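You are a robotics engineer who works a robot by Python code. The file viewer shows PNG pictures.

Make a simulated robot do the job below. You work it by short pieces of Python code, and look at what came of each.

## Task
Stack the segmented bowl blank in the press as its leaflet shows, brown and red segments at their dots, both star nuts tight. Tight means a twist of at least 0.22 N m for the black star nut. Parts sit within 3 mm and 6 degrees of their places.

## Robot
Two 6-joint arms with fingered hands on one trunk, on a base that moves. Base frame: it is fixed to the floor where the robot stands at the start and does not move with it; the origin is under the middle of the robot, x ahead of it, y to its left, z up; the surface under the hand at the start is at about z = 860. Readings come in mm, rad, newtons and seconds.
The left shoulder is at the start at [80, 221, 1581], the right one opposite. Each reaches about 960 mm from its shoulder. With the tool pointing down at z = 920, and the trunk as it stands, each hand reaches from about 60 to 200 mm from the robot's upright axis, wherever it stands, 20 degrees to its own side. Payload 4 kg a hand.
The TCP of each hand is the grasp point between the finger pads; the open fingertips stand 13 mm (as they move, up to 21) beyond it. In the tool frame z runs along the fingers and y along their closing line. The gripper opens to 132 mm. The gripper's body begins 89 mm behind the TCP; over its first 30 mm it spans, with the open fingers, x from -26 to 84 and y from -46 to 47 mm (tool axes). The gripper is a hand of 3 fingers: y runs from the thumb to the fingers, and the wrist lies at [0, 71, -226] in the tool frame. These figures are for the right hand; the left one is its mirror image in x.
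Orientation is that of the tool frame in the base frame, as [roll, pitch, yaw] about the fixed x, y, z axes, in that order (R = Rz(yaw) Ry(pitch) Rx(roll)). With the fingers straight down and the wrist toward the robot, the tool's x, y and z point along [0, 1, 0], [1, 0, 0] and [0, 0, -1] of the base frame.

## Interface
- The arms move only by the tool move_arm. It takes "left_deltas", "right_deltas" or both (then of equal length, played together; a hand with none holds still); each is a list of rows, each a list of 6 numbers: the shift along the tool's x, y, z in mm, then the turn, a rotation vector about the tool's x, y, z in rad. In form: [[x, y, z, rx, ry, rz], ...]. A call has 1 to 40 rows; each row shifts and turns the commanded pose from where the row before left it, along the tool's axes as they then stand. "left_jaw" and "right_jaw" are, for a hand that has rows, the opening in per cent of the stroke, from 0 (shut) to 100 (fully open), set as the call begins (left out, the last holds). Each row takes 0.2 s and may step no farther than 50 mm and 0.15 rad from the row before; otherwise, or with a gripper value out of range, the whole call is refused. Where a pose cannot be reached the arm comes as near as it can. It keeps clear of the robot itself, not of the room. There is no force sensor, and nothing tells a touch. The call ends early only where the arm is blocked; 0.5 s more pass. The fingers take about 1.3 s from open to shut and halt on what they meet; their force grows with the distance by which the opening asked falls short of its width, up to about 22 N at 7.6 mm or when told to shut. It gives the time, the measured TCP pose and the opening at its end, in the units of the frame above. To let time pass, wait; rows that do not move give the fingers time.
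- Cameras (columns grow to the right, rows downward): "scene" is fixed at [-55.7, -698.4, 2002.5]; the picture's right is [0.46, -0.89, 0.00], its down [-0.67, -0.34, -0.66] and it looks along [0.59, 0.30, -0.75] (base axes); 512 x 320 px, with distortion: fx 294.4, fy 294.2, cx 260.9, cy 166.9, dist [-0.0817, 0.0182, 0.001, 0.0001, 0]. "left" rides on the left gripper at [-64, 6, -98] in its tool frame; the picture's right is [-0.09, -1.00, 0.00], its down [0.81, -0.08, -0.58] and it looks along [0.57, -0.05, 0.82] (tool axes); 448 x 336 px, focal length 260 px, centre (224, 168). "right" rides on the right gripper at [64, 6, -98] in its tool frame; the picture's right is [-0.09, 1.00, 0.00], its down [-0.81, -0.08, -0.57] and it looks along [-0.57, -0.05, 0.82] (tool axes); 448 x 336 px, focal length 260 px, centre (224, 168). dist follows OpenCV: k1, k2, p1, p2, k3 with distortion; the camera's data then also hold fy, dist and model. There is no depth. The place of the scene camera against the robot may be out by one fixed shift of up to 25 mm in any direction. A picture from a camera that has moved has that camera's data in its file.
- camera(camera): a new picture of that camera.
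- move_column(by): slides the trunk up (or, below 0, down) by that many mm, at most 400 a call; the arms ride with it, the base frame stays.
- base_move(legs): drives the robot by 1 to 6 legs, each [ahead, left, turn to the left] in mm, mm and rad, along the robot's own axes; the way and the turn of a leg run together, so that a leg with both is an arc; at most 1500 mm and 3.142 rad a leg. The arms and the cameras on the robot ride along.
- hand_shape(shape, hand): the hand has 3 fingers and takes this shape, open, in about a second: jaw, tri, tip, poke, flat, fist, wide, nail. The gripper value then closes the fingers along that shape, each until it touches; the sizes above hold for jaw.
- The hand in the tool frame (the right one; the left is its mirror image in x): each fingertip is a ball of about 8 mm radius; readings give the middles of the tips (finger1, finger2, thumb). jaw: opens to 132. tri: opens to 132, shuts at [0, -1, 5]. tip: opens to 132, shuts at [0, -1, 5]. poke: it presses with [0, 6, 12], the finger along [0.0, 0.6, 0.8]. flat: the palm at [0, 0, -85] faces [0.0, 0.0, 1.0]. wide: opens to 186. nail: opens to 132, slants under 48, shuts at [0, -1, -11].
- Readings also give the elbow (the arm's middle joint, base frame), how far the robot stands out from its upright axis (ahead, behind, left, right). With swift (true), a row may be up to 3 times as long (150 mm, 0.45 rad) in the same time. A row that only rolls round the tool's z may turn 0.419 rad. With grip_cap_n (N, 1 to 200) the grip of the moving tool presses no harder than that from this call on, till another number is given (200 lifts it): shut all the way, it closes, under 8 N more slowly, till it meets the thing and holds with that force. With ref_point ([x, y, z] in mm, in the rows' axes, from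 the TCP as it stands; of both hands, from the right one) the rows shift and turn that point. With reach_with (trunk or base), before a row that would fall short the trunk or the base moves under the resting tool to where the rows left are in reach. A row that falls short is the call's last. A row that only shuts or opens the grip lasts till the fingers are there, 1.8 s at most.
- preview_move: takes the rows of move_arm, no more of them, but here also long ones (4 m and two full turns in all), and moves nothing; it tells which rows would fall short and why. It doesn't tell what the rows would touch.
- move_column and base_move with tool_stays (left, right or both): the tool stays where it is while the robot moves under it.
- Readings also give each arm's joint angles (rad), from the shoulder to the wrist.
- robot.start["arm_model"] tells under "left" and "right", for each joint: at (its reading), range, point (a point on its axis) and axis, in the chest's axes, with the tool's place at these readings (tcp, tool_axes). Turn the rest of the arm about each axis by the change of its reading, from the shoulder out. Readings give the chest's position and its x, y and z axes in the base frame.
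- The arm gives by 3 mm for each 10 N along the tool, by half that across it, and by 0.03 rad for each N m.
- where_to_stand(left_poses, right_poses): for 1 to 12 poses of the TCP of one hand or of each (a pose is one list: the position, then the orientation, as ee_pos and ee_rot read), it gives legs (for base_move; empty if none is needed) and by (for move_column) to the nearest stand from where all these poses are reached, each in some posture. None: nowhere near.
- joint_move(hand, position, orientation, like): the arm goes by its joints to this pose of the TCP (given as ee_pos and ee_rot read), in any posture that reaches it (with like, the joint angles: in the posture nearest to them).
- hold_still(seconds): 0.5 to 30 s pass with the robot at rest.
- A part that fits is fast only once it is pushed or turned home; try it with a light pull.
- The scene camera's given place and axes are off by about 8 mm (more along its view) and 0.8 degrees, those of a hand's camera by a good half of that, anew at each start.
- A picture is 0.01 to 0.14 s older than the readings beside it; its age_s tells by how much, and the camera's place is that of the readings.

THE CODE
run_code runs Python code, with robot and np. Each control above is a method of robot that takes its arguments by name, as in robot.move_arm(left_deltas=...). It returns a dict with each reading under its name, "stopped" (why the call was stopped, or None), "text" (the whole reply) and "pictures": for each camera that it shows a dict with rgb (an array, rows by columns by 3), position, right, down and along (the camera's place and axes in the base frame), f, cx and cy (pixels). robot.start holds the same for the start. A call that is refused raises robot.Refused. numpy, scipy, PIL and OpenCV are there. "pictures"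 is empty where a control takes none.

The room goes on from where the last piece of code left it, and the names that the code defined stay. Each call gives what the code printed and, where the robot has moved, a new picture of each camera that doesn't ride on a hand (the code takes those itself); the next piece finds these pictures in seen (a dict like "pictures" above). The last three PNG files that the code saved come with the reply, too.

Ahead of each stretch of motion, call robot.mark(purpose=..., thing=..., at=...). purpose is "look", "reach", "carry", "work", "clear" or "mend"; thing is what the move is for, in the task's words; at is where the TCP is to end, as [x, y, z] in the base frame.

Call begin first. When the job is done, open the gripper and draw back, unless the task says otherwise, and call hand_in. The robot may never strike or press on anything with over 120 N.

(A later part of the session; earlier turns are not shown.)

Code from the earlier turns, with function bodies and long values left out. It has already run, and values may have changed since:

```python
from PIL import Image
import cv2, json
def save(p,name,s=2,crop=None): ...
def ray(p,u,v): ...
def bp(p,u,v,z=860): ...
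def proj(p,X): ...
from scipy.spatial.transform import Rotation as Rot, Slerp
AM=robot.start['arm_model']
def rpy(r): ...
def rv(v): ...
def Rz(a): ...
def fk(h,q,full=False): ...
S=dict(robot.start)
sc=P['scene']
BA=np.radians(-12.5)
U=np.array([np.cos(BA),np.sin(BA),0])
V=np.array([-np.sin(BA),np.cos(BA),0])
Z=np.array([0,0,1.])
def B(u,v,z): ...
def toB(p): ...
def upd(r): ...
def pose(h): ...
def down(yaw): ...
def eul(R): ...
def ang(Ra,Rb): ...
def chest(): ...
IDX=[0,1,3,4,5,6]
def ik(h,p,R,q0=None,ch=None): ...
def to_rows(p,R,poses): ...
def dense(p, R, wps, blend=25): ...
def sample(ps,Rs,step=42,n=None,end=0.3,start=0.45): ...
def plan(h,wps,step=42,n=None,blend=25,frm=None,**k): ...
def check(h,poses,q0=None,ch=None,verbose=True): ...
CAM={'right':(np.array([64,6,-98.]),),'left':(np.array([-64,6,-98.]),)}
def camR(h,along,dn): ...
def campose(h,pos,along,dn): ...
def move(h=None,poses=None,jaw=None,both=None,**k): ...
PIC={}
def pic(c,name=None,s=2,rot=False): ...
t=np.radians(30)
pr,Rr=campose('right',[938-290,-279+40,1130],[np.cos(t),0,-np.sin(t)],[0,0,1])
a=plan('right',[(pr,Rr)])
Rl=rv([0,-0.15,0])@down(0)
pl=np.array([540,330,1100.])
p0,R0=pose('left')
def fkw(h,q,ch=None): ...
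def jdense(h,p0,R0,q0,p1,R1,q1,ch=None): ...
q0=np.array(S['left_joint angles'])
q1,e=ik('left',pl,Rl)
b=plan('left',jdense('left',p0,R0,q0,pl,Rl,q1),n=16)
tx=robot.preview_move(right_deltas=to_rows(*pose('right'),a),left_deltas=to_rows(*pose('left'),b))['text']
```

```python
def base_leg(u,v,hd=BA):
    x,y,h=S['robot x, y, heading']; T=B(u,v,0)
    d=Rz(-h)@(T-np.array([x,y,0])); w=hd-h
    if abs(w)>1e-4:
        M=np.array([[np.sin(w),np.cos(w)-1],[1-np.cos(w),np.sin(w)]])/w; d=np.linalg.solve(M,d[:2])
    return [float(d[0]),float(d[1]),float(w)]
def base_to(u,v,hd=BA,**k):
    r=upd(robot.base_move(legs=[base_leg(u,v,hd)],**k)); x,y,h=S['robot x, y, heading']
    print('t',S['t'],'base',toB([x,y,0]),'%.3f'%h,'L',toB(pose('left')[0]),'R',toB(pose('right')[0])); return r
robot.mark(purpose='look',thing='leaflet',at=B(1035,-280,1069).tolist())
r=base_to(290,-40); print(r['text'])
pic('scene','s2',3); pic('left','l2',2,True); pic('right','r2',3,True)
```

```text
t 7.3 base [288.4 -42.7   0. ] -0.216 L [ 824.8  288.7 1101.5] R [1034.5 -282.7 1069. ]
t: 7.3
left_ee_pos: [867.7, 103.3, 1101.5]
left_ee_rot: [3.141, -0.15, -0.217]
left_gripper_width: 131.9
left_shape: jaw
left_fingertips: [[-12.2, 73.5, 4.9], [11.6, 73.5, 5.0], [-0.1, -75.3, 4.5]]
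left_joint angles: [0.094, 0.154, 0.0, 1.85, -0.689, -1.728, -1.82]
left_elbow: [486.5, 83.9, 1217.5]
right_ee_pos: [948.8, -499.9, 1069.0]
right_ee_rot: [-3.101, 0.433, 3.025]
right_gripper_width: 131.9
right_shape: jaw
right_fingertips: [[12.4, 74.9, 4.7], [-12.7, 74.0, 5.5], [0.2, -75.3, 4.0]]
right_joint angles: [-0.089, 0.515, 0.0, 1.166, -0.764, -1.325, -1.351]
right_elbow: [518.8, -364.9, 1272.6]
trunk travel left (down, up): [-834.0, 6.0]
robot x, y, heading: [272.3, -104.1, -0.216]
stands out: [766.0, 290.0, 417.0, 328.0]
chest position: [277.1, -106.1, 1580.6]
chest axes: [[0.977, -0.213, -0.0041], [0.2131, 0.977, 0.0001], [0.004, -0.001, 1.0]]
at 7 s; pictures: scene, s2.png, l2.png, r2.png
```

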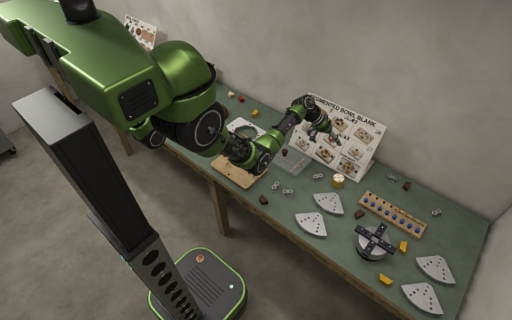

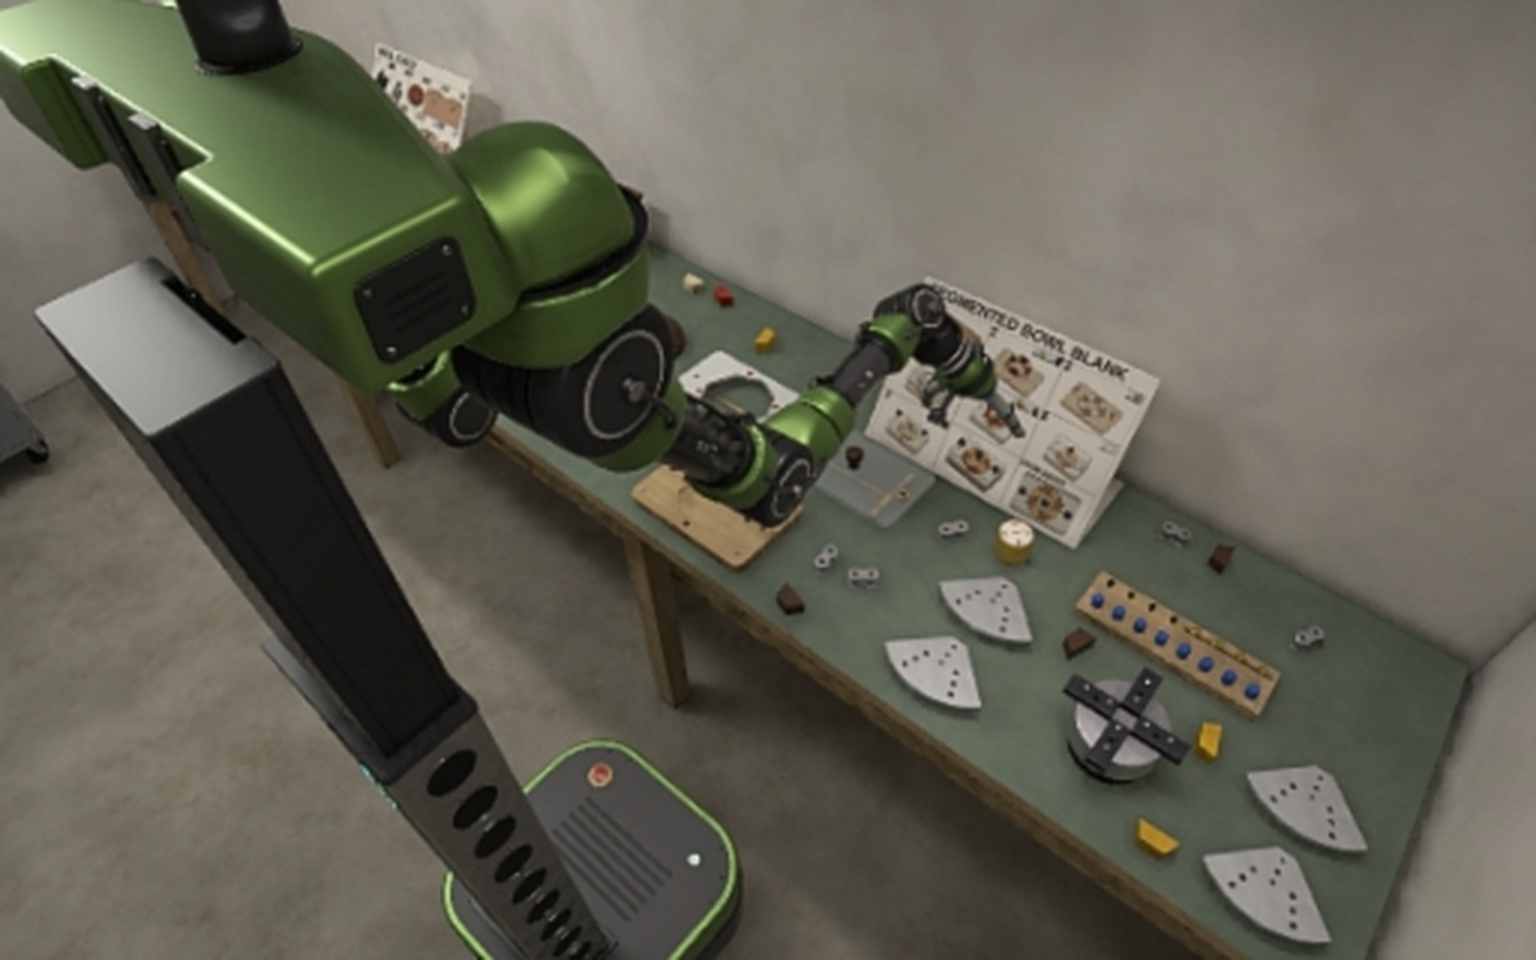

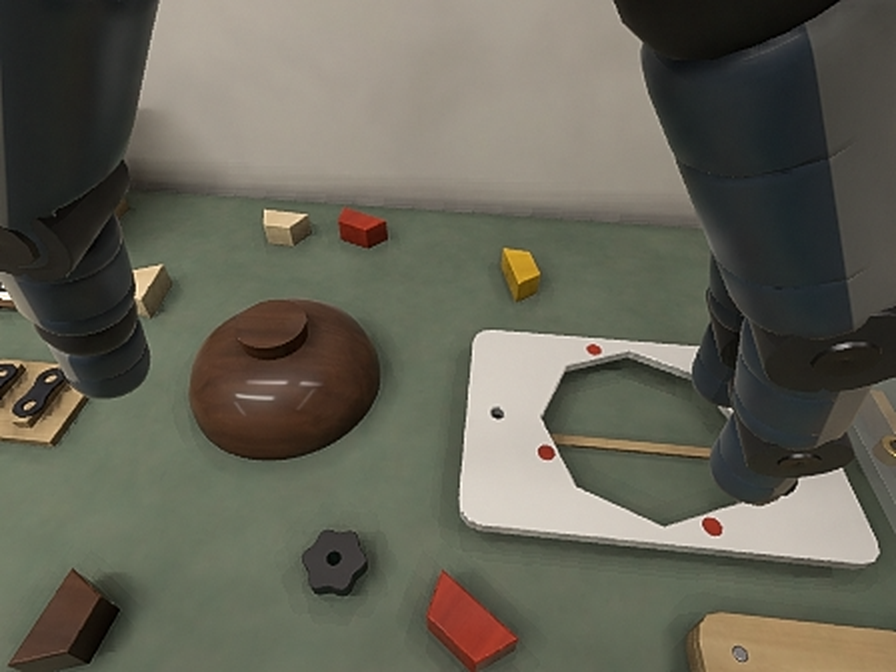

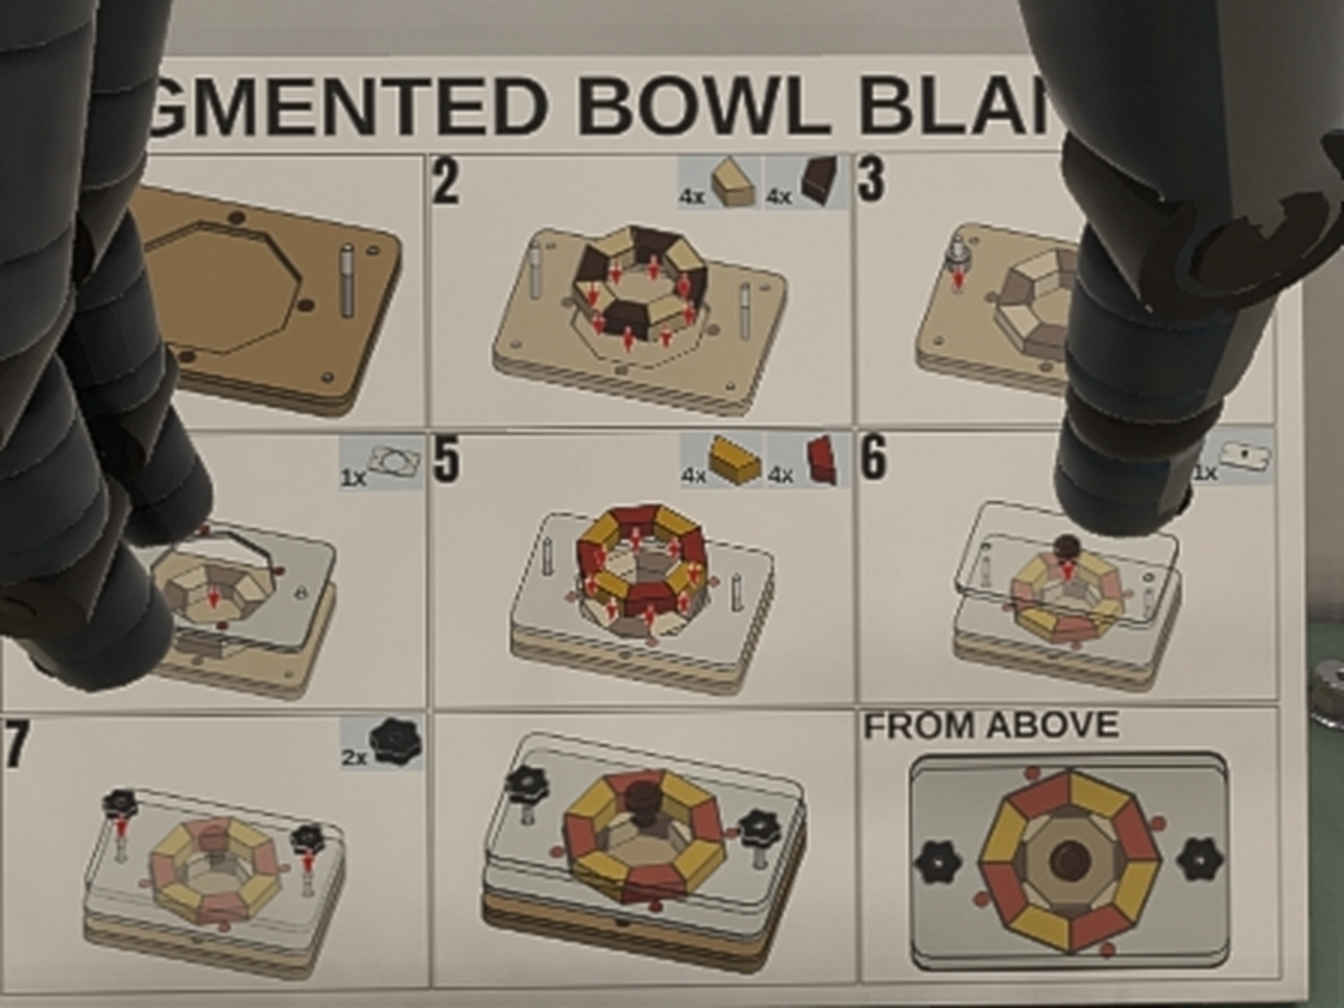

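```python
def zoom(p,name,crop,s,rot=False):
    im=Image.fromarray(np.asarray(p['rgb']).astype(np.uint8))
    if rot: im=im.rotate(180)
    im=im.crop(crop); im=im.resize((int(im.width*s),int(im.height*s)),Image.BICUBIC); im.save(name)
zoom(PIC['r2'],'a.png',(140,45,435,240),5,True); zoom(PIC['r2'],'b.png',(0,230,435,335),3.6,True); zoom(PIC['s1'],'c.png',(100,45,200,125),12)
```

```text
at 7 s; pictures: a.png, b.png, c.png
```

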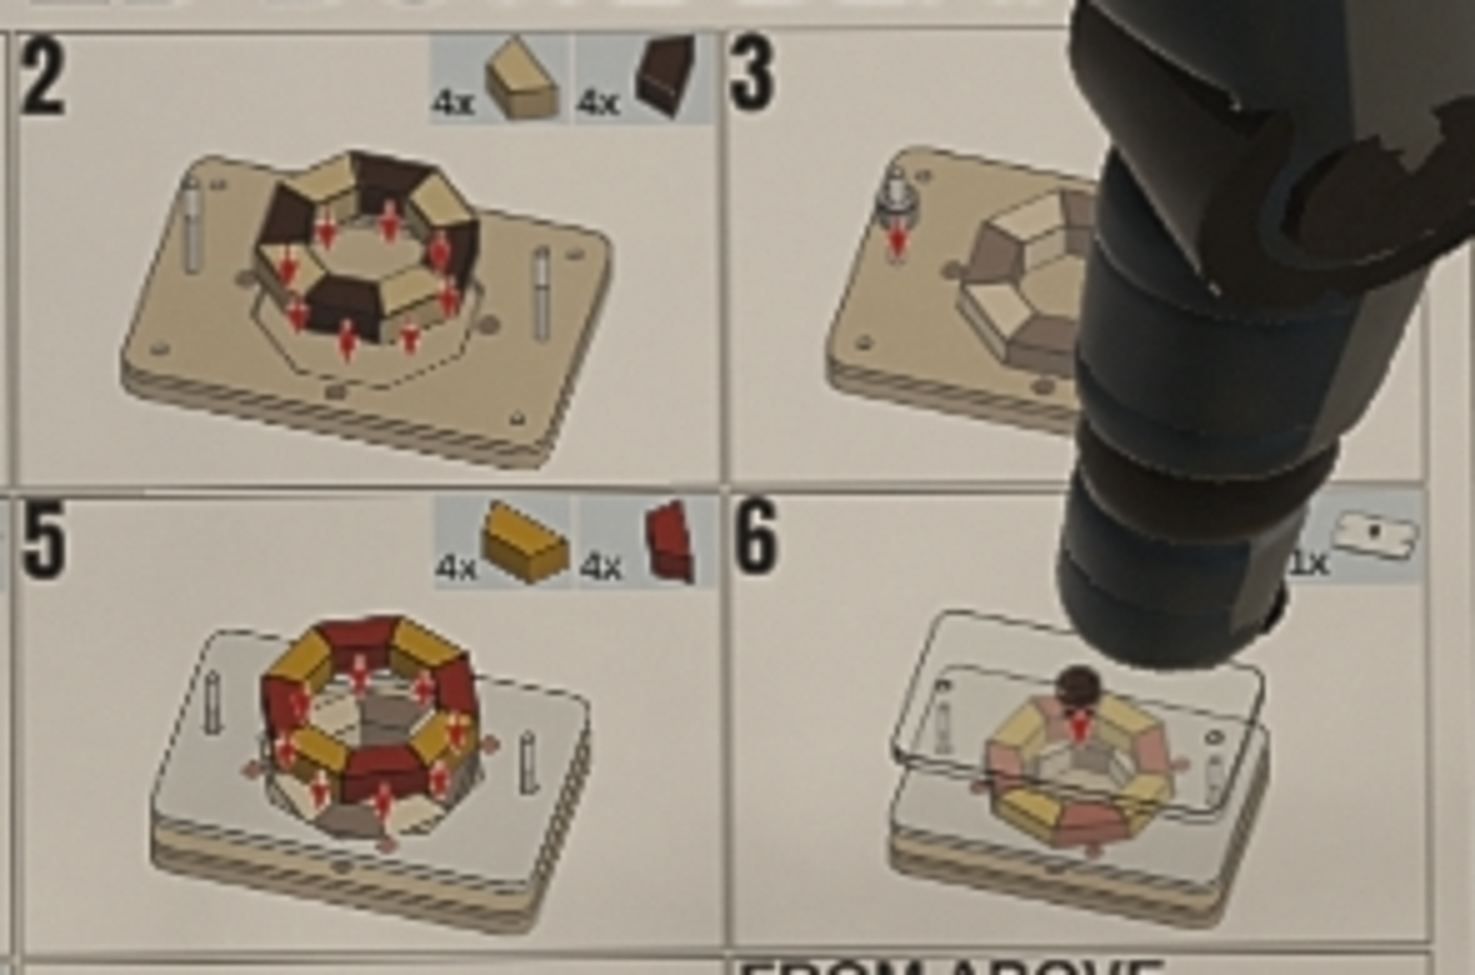

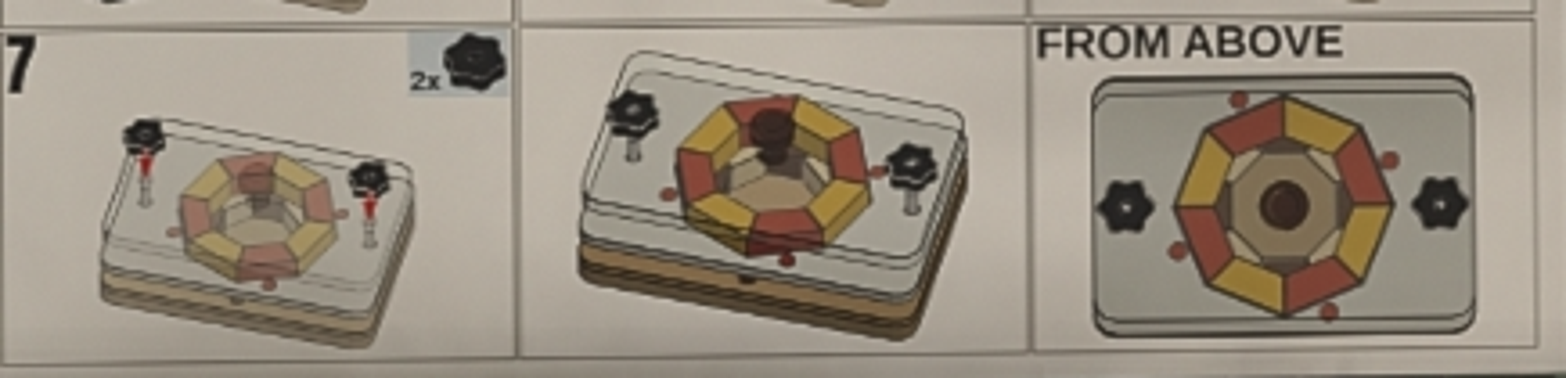

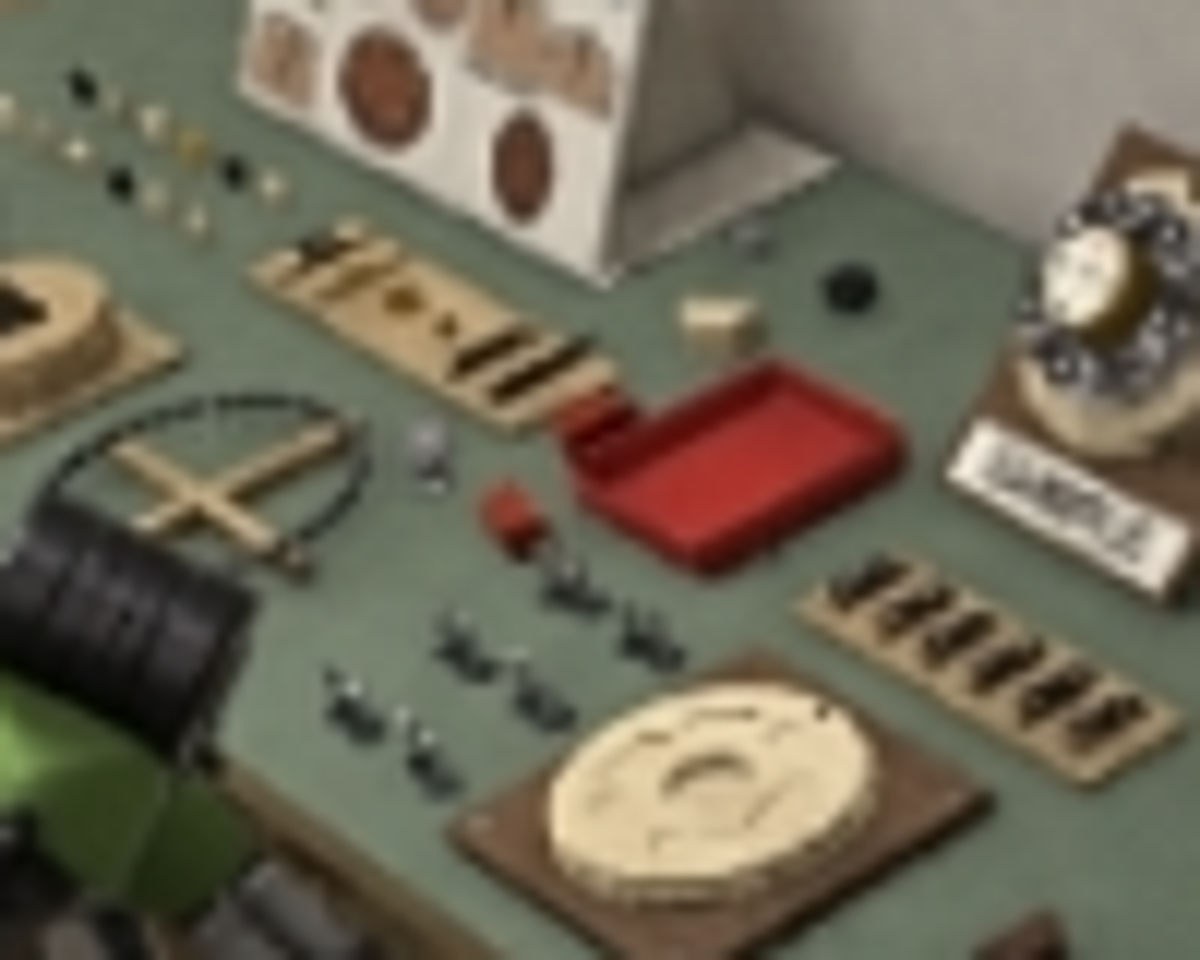

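```python
zoom(PIC['l1'],'a.png',(50,0,200,130),8,True); zoom(PIC['r1'],'b.png',(255,15,448,210),6,True); zoom(PIC['s1'],'c.png',(355,115,392,150),24)
```

```text
at 7 s; pictures: a.png, b.png, c.png
```

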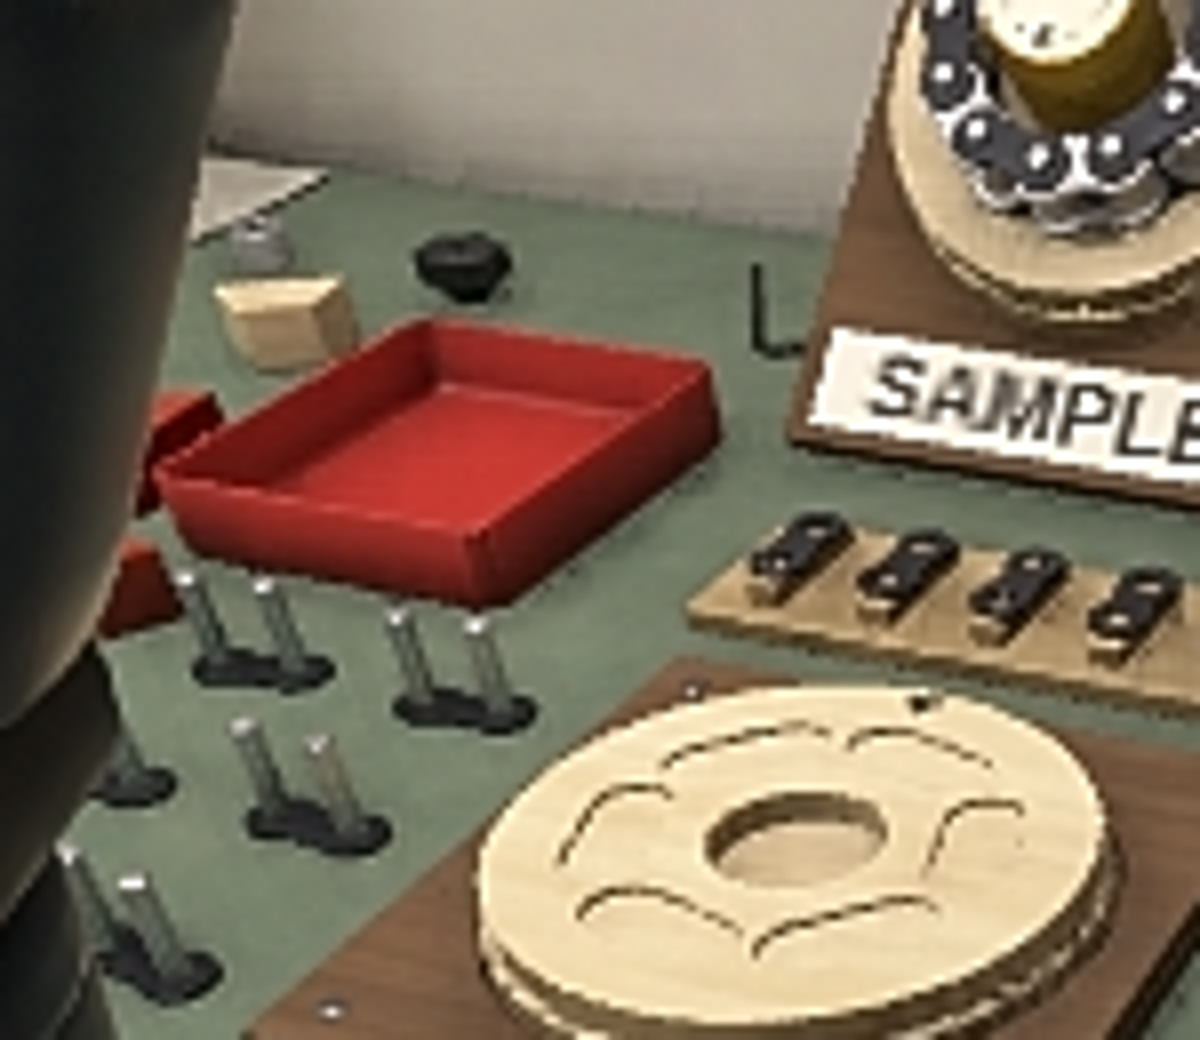

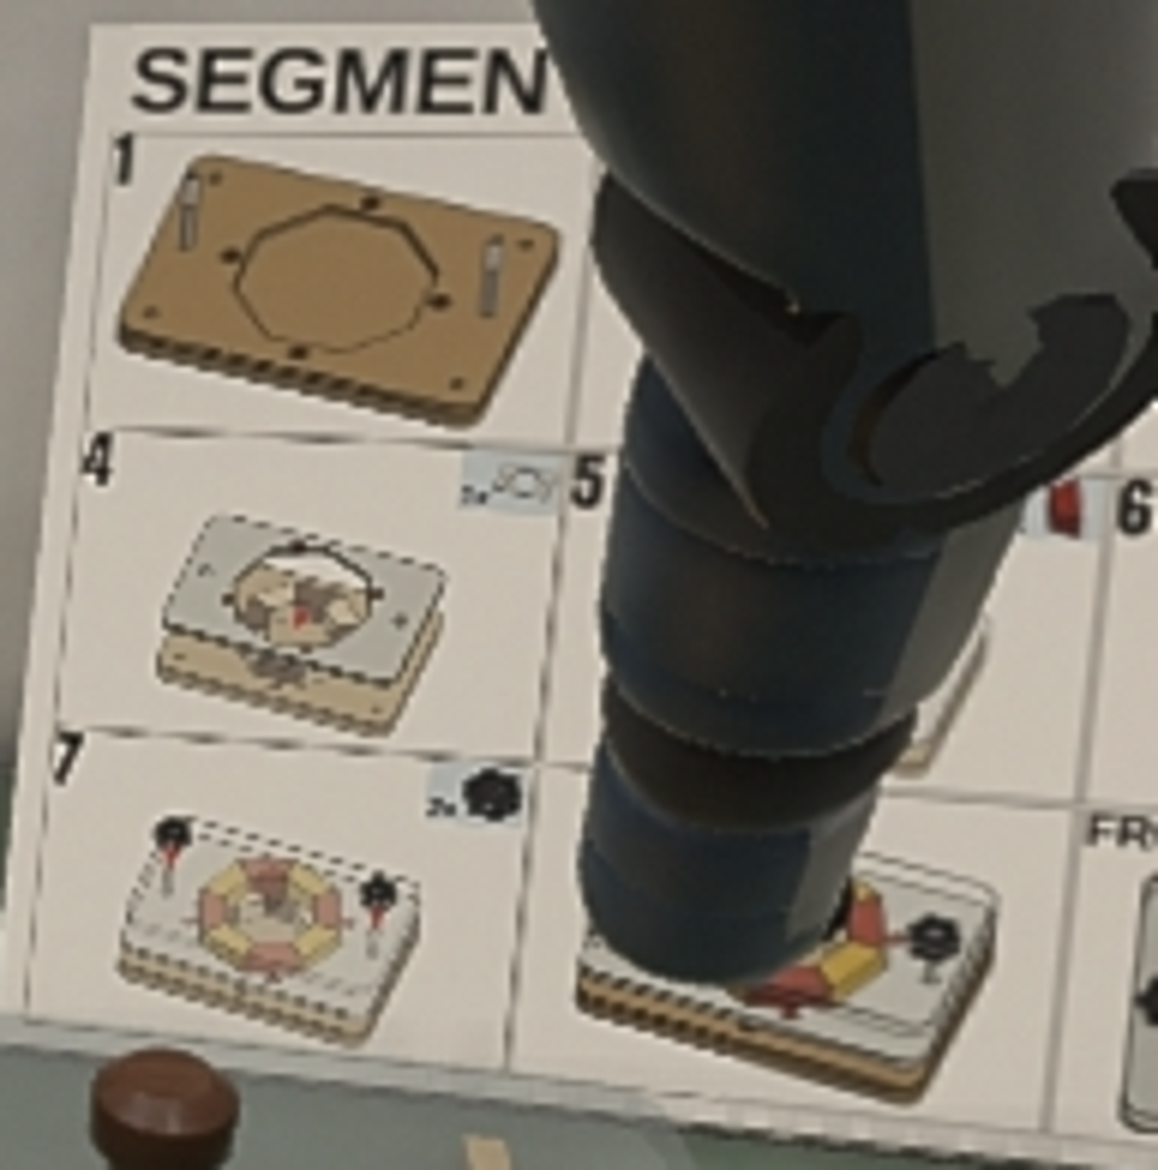

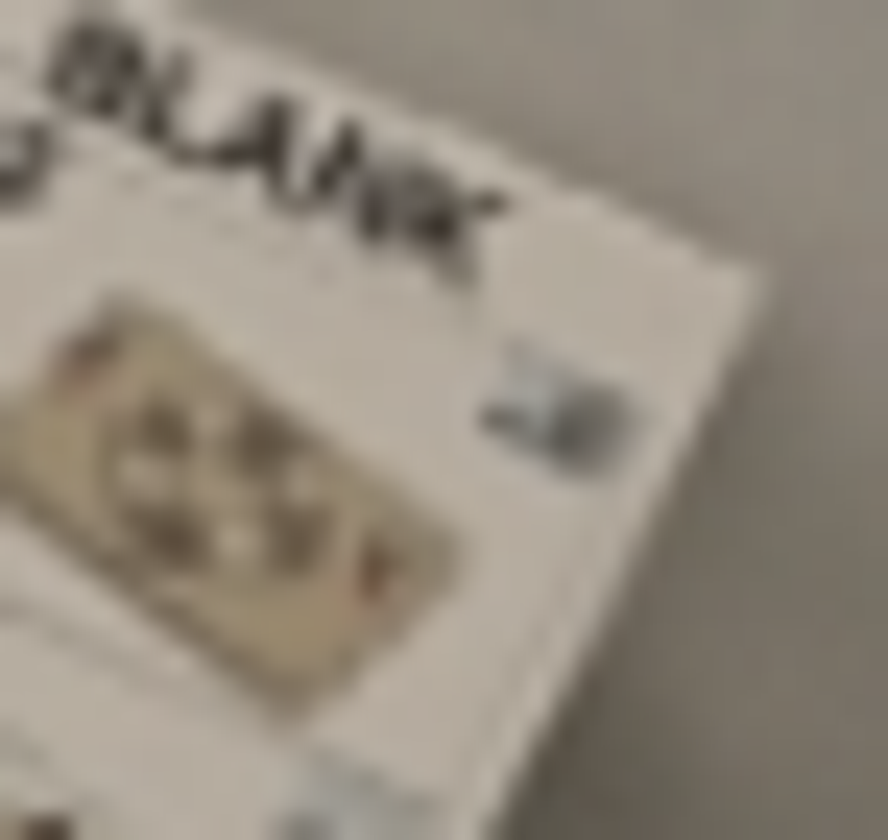

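```python
np.set_printoptions(precision=2,suppress=True,linewidth=160)
for n,h in [('l1','left'),('l2','left'),('r1','right'),('r2','right')]:
    pc=PIC[n]; p,R=pc['tcp']
    Rc=R.T@np.array([pc['right'],pc['down'],pc['along']]).T
    print(n,R.T@(pc['position']-p),1000*Rot.from_matrix(Rc@CAM[h][1].T).as_rotvec())
for i in range(3):
    r=robot.camera(camera='right'); print(r['right_ee_pos'] if 'right_ee_pos' in r else r.keys(),r['pictures']['right']['position'], np.abs(r['pictures']['right']['rgb'].astype(int)-PIC['r2']['rgb']).mean())
print(r['text'])
def topview(p,z,u0,u1,v0,v1,s=2,grid=50,name=None):
    us=u1-(np.arange(int((u1-u0)*s))+.5)/s; vs=v1-(np.arange(int((v1-v0)*s))+.5)/s
    uu,vv=np.meshgrid(us,vs,indexing='ij'); X=uu[...,None]*U+vv[...,None]*V+z*Z
    d=X-np.array(p['position']); cx=d@np.array(p['right']); cy=d@np.array(p['down']); cz=d@np.array(p['along'])
    x=cx/np.maximum(cz,1e-3); y=cy/np.maximum(cz,1e-3)
    if 'dist' in p:
        k1,k2,p1,p2,k3=p['dist']; r2=x*x+y*y; f=1+k1*r2+k2*r2*r2
        x,y=x*f+2*p1*x*y+p2*(r2+2*x*x),y*f+p1*(r2+2*y*y)+2*p2*x*y
    mx=(x*p['f']+p['cx']-PO).astype(np.float32); my=(y*p.get('fy',p['f'])+p['cy']-PO).astype(np.float32)
    im=cv2.remap(np.ascontiguousarray(p['rgb']),mx,my,cv2.INTER_CUBIC)
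    if grid:
        for u in np.arange(np.ceil(u0/grid)*grid,u1,grid):
            for v in np.arange(np.ceil(v0/grid)*grid,v1,grid):
                cv2.drawMarker(im,(int((v1-v)*s),int((u1-u)*s)),(0,255,255),cv2.MARKER_CROSS,6,1)
            cv2.putText(im,str(int(u)),(2,int((u1-u)*s)+4),0,0.45,(255,255,0),1)
        for v in np.arange(np.ceil(v0/grid)*grid,v1,grid): cv2.putText(im,str(int(v)),(int((v1-v)*s)-14,12),0,0.45,(255,255,0),1)
    if name: Image.fromarray(im).save(name)
    return im
PO=0.5
topview(PIC['l2'],875,780,1340,-60,660,1.8,name='a.png'); topview(PIC['r1'],875,720,1340,-350,460,1.8,name='b.png'); topview(PIC['s1'],870,620,1350,-1000,1350,0.75,100,name='c.png');
```

```text
l1 [-63.6    4.81 -97.09] [-2.65 -1.74 -1.3 ]
l2 [-63.56   4.64 -97.59] [-1.69 -0.61 -1.07]
r1 [ 64.2    5.16 -98.28] [-0.79 -0.65  0.93]
r2 [ 65.66   8.01 -98.07] [-1.19 -3.84  1.24]
dict_keys(['stopped', 'text', 'taken', 'pictures']) [ 850.3 -476.3 1130.1] 0.816023154053288
dict_keys(['stopped', 'text', 'taken', 'pictures']) [ 850.3 -476.3 1130.1] 3.616403592687075
dict_keys(['stopped', 'text', 'taken', 'pictures']) [ 850.3 -476.3 1130.1] 3.572710724914966
taken
at 7 s; pictures: a.png, b.png, c.png
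```

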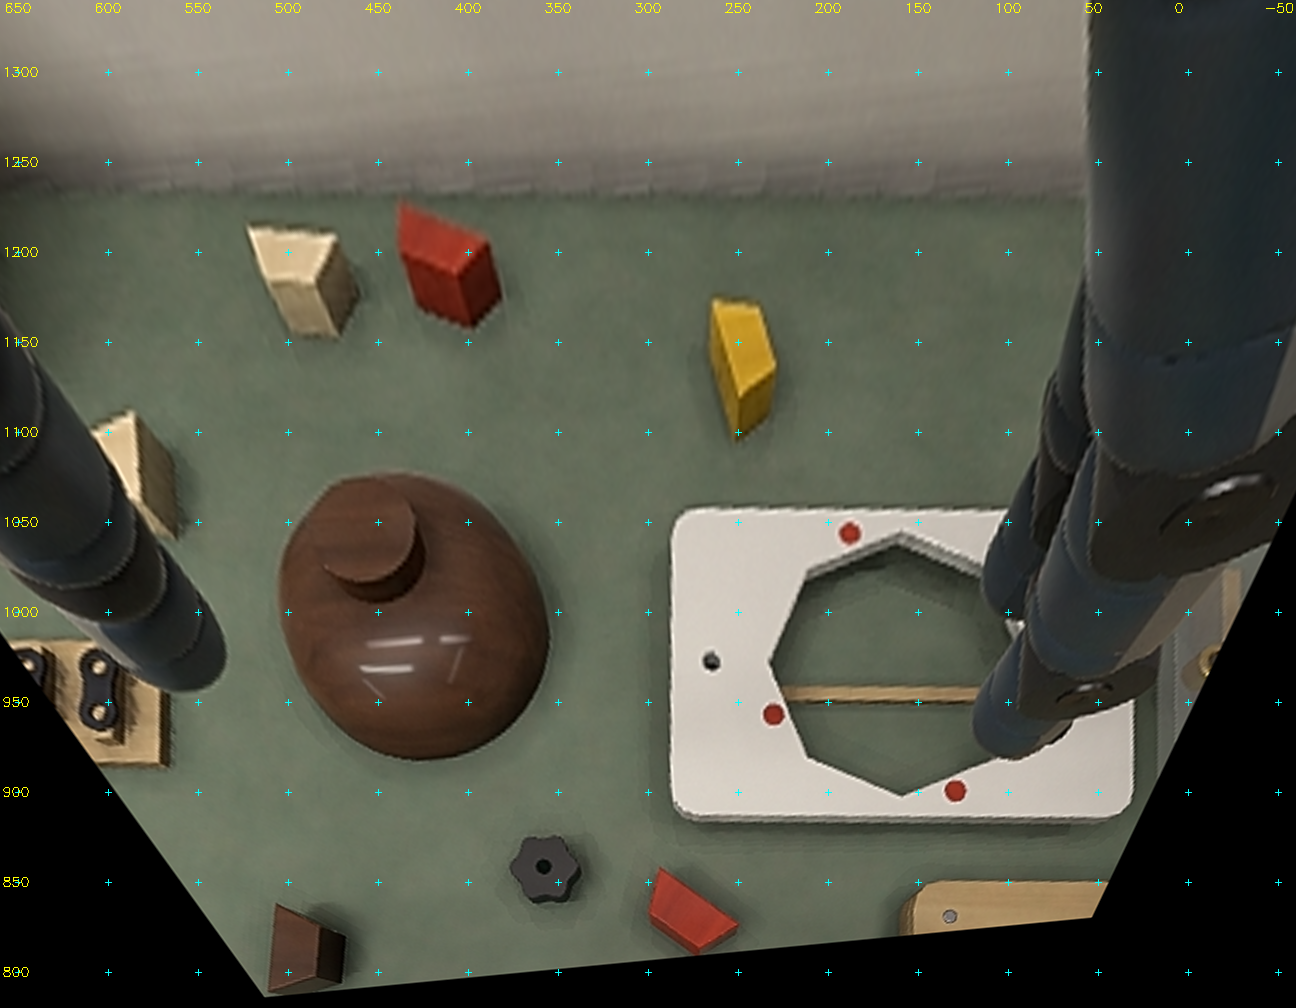

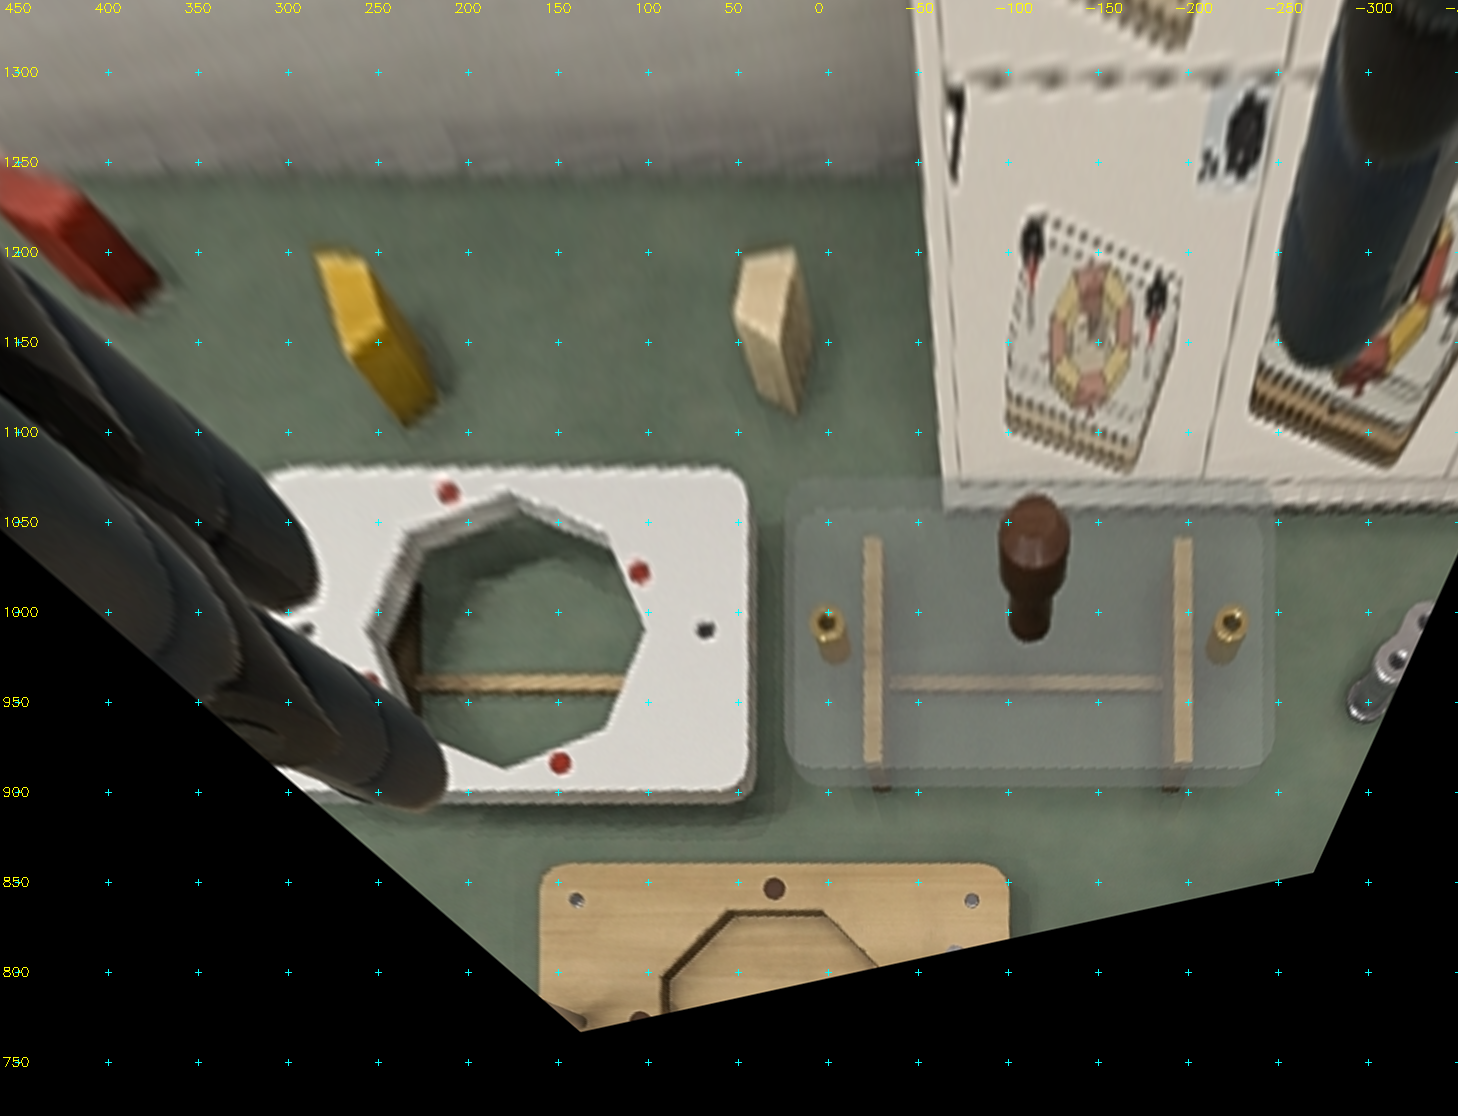

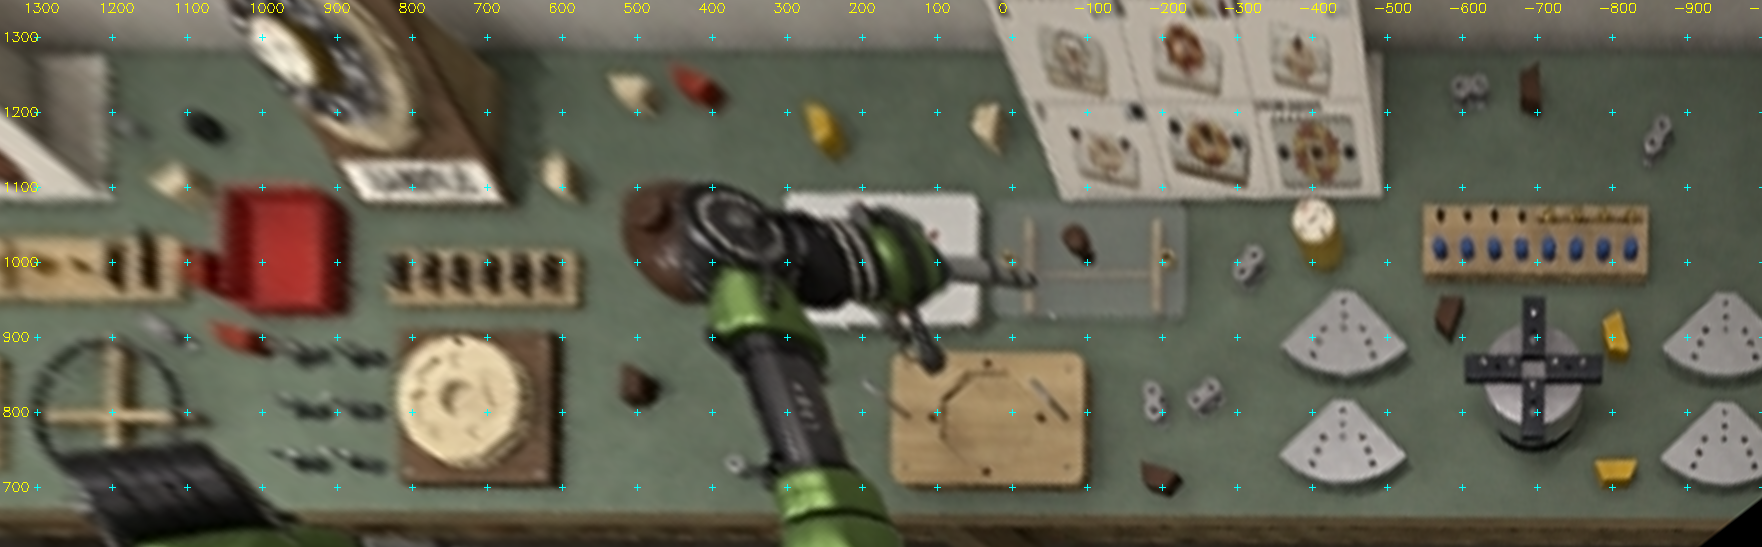

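```python
def CH(u,v,z,hd=BA): return (B(u,v,z)+Rz(hd)@np.array([7.,0,-2]),Rz(hd)@rv([0,0.0035,0]))
def DN(deg): return down(np.radians(deg)+BA)     # tool x at deg in bench axes; tool y (thumb->fingers) at deg-90
def DY(deg): return DN(deg+90)                    # tool y (thumb->fingers) at deg in bench axes
def marg(h,q):
    rg=np.array(AM[h]['range'])[IDX]; return np.minimum(q[IDX]-rg[:,0],rg[:,1]-q[IDX])
def yawmap(h,X,ch,tilt=np.eye(3)):
    out={}
    for sgn in [1,-1]:
        # start at the inward wrist and walk both ways
        d0=90 if h=='right' else -90
        q0=np.array([0,0.4,0,1.4,-0.7,-1.4,-1.5])
        q,e=ik(h,X,tilt@DY(d0),q0,ch)
        for k in range(0,19):
            d=d0+sgn*k*15
            q2,e=ik(h,X,tilt@DY(d),q,ch)
            if e<1: q=q2; out[d]=q
    return out
for cz in [1580,1450,1350]:
  for bu in [200,290,380]:
    for h in ['left','right']:
        m=yawmap(h,B(775,30,890),CH(bu,30,cz)); ks=sorted(m)
        print(cz,bu,h,ks[0] if ks else None,ks[-1] if ks else None,len(ks),[k for k in range(ks[0],ks[-1],15) if k not in m] if ks else '')
m=yawmap('right',B(775,30,890),CH(290,30,1450))
for k in sorted(m): print(k,m[k])
```

```text
1580 200 left -300 60 3 [-270, -255, -240, -225, -210, -195, -180, -165, -150, -135, -120, -105, -90, -75, -60, -45, -30, -15, 0, 15, 30, 45]
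1580 200 right -60 300 3 [-45, -30, -15, 0, 15, 30, 45, 60, 75, 90, 105, 120, 135, 150, 165, 180, 195, 210, 225, 240, 255, 270]
1580 290 left -360 135 29 [-270, -255, -240, -225, -210]
1580 290 right -135 360 29 [210, 225, 240, 255, 270]
1580 380 left -360 135 25 [-285, -270, -255, -240, -225, -60, -45, -30, -15]
1580 380 right -135 360 25 [15, 30, 45, 60, 225, 240, 255, 270, 285]
1450 200 left -330 150 21 [-270, -255, -240, -225, -210, -75, -60, -45, -30, -15, 0, 15]
1450 200 right -180 330 15 [-150, -135, -120, -105, -90, -75, -60, -45, -30, -15, 0, 15, 30, 45, 60, 210, 225, 240, 255, 270]
1450 290 left -315 135 16 [-285, -270, -255, -240, -225, -210, -90, -75, -60, -45, -30, -15, 0, 15, 30]
1450 290 right -135 315 16 [-30, -15, 0, 15, 30, 45, 60, 75, 90, 210, 225, 240, 255, 270, 285]
1450 380 left -315 135 14 [-300, -285, -270, -255, -240, -225, -210, -105, -90, -75, -60, -45, -30, -15, 0, 15, 30]
1450 380 right -135 315 14 [-30, -15, 0, 15, 30, 45, 60, 75, 90, 105, 210, 225, 240, 255, 270, 285, 300]
1350 200 left -300 135 15 [-270, -255, -240, -225, -210, -90, -75, -60, -45, -30, -15, 0, 15, 30, 45]
1350 200 right -135 300 15 [-45, -30, -15, 0, 15, 30, 45, 60, 75, 90, 210, 225, 240, 255, 270]
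1350 290 left -195 135 11 [-105, -90, -75, -60, -45, -30, -15, 0, 15, 30, 45, 60]
1350 290 right -135 195 11 [-60, -45, -30, -15, 0, 15, 30, 45, 60, 75, 90, 105]
1350 380 left -195 135 10 [-120, -105, -90, -75, -60, -45, -30, -15, 0, 15, 30, 45, 60]
1350 380 right -135 195 10 [-60, -45, -30, -15, 0, 15, 30, 45, 60, 75, 90, 105, 120]
-135 [-0.45  0.04  0.    1.76  0.24 -1.14  2.78]
-120 [-0.41  0.06  0.    1.74  0.42 -1.23  2.48]
-105 [-0.38  0.09  0.    1.7   0.56 -1.36  2.21]
-90 [-0.36  0.14  0.    1.64  0.65 -1.51  1.98]
-75 [-0.35  0.18  0.    1.58  0.7  -1.67  1.76]
-60 [-0.35  0.23  0.    1.51  0.71 -1.82  1.55]
-45 [-0.36  0.28  0.    1.45  0.69 -1.96  1.34]
105 [-0.64  0.27  0.    1.46 -0.69 -1.94 -1.38]
120 [-0.65  0.23  0.    1.53 -0.71 -1.79 -1.59]
135 [-0.65  0.18  0.    1.59 -0.69 -1.64 -1.8 ]
150 [-0.64  0.13  0.    1.65 -0.63 -1.48 -2.02]
165 [-0.62  0.09  0.    1.71 -0.53 -1.34 -2.26]
180 [-0.59  0.05  0.    1.74 -0.39 -1.21 -2.53]
195 [-0.54  0.03  0.    1.77 -0.2  -1.13 -2.84]
300 [-0.35  0.23  0.    1.51 -2.43  1.82 -1.59]
315 [-0.36  0.28  0.    1.45 -2.45  1.96 -1.8 ]
at 7 s; pictures: none, as the robot has not moved
```

```python
import time
def bpr(p,u,v,z,s=2): return toB(bp(p,448-u/s,336-v/s,z))
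print('leg',[bpr(PIC['l1'],u,v,0) for u,v in [(568,648),(592,657),(606,640)]],'leg2',[bpr(PIC['l1'],u,v,0) for u,v in [(70,470),(90,455)]])
print('edge',[bpr(PIC['l1'],u,v,860) for u,v in [(150,290),(450,362),(700,430)]])
print('scene leg',[toB(bp(sc,u/3,v/3,0)) for u,v in [(660,697),(673,708),(688,700),(378,462),(390,466),(398,458)]])
# geometry of the arm at zero joints
for h in ['left','right']:
    p,R,pts=fk(h,np.zeros(7),True); print(h,p,R.T,np.array(pts))
    m=AM[h]; T=np.array(m['tool_axes']).T; print(T.T@(np.array(m['point'][5])-m['tcp']),T.T@np.array(m['axis'][6]))
```

```text
leg [array([712.25, 254.38,   0.  ]), array([711.16, 206.35,   0.  ]), array([750.34, 182.82,   0.  ])] leg2 [array([ 721.24, 1503.86,    0.  ]), array([ 771.04, 1488.76,    0.  ])]
edge [array([645.06, 792.62, 860.  ]), array([648.82, 498.54, 860.  ]), array([643.78, 300.84, 860.  ])]
scene leg [array([742.02, 247.86,   0.  ]), array([741.  , 200.84,   0.  ]), array([781.62, 187.49,   0.  ]), array([ 750.45, 1534.33,    0.  ]), array([ 765.5 , 1488.27,    0.  ]), array([ 802.78, 1498.72,   -0.  ])]
left [ 168.29  220.88 -934.59] [[-0.    1.   -0.  ]
 [ 0.76  0.    0.65]
 [ 0.65 -0.   -0.76]] [[  73.6   220.9   104.  ]
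 [  74.    220.9     0.4 ]
 [  74.45  220.87 -112.15]
 [ 113.38  220.89 -374.48]
 [  75.89  220.91 -484.02]
 [  76.68  220.87 -716.64]
 [  76.93  220.87 -786.67]]
[  -0.03   70.78 -225.58] [-0.    0.64 -0.77]
right [ 168.4  -220.78 -934.56] [[ 0.    1.    0.  ]
 [ 0.76 -0.    0.65]
 [ 0.65  0.   -0.76]] [[  73.6  -220.7   104.  ]
 [  74.   -220.7     0.4 ]
 [  74.47 -220.73 -112.15]
 [ 113.36 -220.79 -374.41]
 [  75.81 -220.73 -484.01]
 [  76.73 -220.79 -716.57]
 [  77.02 -220.79 -786.53]]
[   0.     70.72 -225.66] [ 0.   -0.64  0.77]
at 7 s; pictures: none, as the robot has not moved
```

```python
R0T=fk('right',np.zeros(7))[1]; WR=np.array([0,70.75,-225.6])
UA=np.array([39.4,-374.8]); FA=np.array([-36.7,-342.2]); LU,LF=np.linalg.norm(UA),np.linalg.norm(FA)
aU,aF=np.arctan2(UA[0],-UA[1]),np.arctan2(FA[0],-FA[1])
def Ry(a): c,s=np.cos(a),np.sin(a); return np.array([[c,0,s],[0,1,0],[-s,0,c]])
def Rz(a): c,s=np.cos(a),np.sin(a); return np.array([[c,-s,0],[s,c,0],[0,0,1]])
def fka(h,q,ch=None):
    c,C=ch or chest(); s=1 if h=='left' else -1; Sh=np.array([74,220.8*s,0.4])
    A=Rz(s*q[0])@Ry(-q[1]); E=Sh+A@[UA[0],0,UA[1]]; A=A@Ry(-q[3]); W=E+A@[FA[0],0,FA[1]]
    R=A@Rz(s*q[4])@Ry(-q[5])@Rz(s*q[6])@R0T
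    return c+C@(W-R@WR),C@R,c+C@E,c+C@W
def ika(h,p,R,ch=None,flip=False):
    c,C=ch or chest(); s=1 if h=='left' else -1; Sh=np.array([74,220.8*s,0.4])
    Rl=C.T@R; W=C.T@(np.array(p)-c)+Rl@WR-Sh
    q=np.zeros(7); q[0]=s*np.arctan2(W[1],W[0]); r=np.hypot(W[0],W[1]); D=np.hypot(r,W[2])
    ce=(D*D-LU*LU-LF*LF)/(2*LU*LF); e=np.arccos(np.clip(ce,-1,1))
    q[3]=e+aU-aF; q[1]=np.arctan2(r,-W[2])-np.arctan2(LF*np.sin(e),LU+LF*np.cos(e))-aU
    M=(Rz(s*q[0])@Ry(-q[1]-q[3])).T@Rl@R0T.T
    b=np.arccos(np.clip(M[2,2],-1,1)); a=np.arctan2(M[1,2],M[0,2]); cc=np.arctan2(M[2,1],-M[2,0])
    if flip: b=-b; a=(a+2*np.pi)%(2*np.pi)-np.pi; cc=(cc+2*np.pi)%(2*np.pi)-np.pi
    q[4],q[5],q[6]=s*a,-b,s*cc
    m=min(marg(h,q).min(),(LU+LF-D-8)/100)
    return q,m
for h in ['left','right']:
    print(ika(h,*pose(h)),S[h+'_joint angles'])
def ranges(ok,ds):
    out=[];st=None
    for d,o in zip(ds,ok):
        if o and st is None: st=d
        if not o and st is not None: out.append((st,pd)); st=None
        pd=d
    if st is not None: out.append((st,pd))
    return out
def ymap(h,X,ch,mm=0.04,dz=(0,40)):
    ds=list(range(-180,181,5)); return ranges([all(ika(h,X+z*Z,DY(d),ch)[1]>mm for z in dz) for d in ds],ds)
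for cz in [1580,1540,1500]:
  for bu in [200,250,300,350]:
    print(cz,bu,[(h,ymap(h,B(775,30,885),CH(bu,30,cz))) for h in ['left','right']])
for cz in [1580,1500,1400]:
  for bu in [420,500,560,620]:
    print('far',cz,bu,[(h,ymap(h,B(1200,490,875),CH(bu,490,cz))) for h in ['left','right']])
```

```text
(array([ 0.09,  0.17,  0.  ,  1.83, -0.69, -1.72, -1.82]), np.float64(0.28330290995299534)) [0.094, 0.154, 0.0, 1.85, -0.689, -1.728, -1.82]
(array([-0.09,  0.53,  0.  ,  1.13, -0.77, -1.31, -1.34]), np.float64(0.6649385995634998)) [-0.089, 0.515, 0.0, 1.166, -0.764, -1.325, -1.351]
1580 200 [('left', [(-180, -125), (80, 145), (165, 180)]), ('right', [(-180, -165), (-145, -80), (125, 180)])]
1580 250 [('left', [(-180, -90), (40, 145), (160, 180)]), ('right', [(-180, -165), (-145, -40), (90, 180)])]
1580 300 [('left', [(-180, -75), (15, 140), (160, 180)]), ('right', [(-180, -160), (-140, -15), (75, 180)])]
1580 350 [('left', [(-180, -85), (20, 140), (155, 180)]), ('right', [(-180, -155), (-140, -20), (85, 180)])]
1540 200 [('left', [(-180, -100), (50, 145), (165, 180)]), ('right', [(-180, -165), (-145, -50), (100, 180)])]
1540 250 [('left', [(-180, -75), (25, 145), (165, 180)]), ('right', [(-180, -165), (-145, -25), (75, 180)])]
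1540 300 [('left', [(-180, -90), (30, 140), (160, 180)]), ('right', [(-180, -160), (-140, -30), (90, 180)])]
1540 350 [('left', [(-180, -100), (35, 140), (155, 180)]), ('right', [(-180, -155), (-140, -35), (100, 180)])]
1500 200 [('left', [(-180, -75), (30, 145), (165, 180)]), ('right', [(-180, -165), (-145, -30), (75, 180)])]
1500 250 [('left', [(-180, -95), (40, 145), (165, 180)]), ('right', [(-180, -165), (-145, -40), (95, 180)])]
1500 300 [('left', [(-180, -100), (45, 140), (160, 180)]), ('right', [(-180, -160), (-140, -45), (100, 180)])]
1500 350 [('left', [(-180, -110), (45, 135), (160, 180)]), ('right', [(-180, -160), (-135, -45), (110, 180)])]
far 1580 420 [('left', []), ('right', [])]
far 1580 500 [('left', []), ('right', [])]
far 1580 560 [('left', []), ('right', [])]
far 1580 620 [('left', [(-180, -140), (90, 150), (165, 180)]), ('right', [(-180, -165), (-150, -90), (140, 180)])]
far 1500 420 [('left', []), ('right', [])]
far 1500 500 [('left', []), ('right', [])]
far 1500 560 [('left', [(-180, -130), (85, 150), (170, 180)]), ('right', [(-180, -170), (-150, -85), (130, 180)])]
far 1500 620 [('left', [(-180, -85), (35, 145), (165, 180)]), ('right', [(-180, -165), (-145, -35), (85, 180)])]
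far 1400 420 [('left', []), ('right', [])]
far 1400 500 [('left', [(-180, -125), (85, 150), (170, 180)]), ('right', [(-180, -170), (-150, -85), (125, 180)])]
far 1400 560 [('left', [(-180, -85), (45, 145), (170, 180)]), ('right', [(-180, -170), (-145, -45), (85, 180)])]
far 1400 620 [('left', [(-180, -105), (55, 145), (170, 180)]), ('right', [(-180, -170), (-145, -55), (105, 180)])]
at 7 s; pictures: none, as the robot has not moved
```

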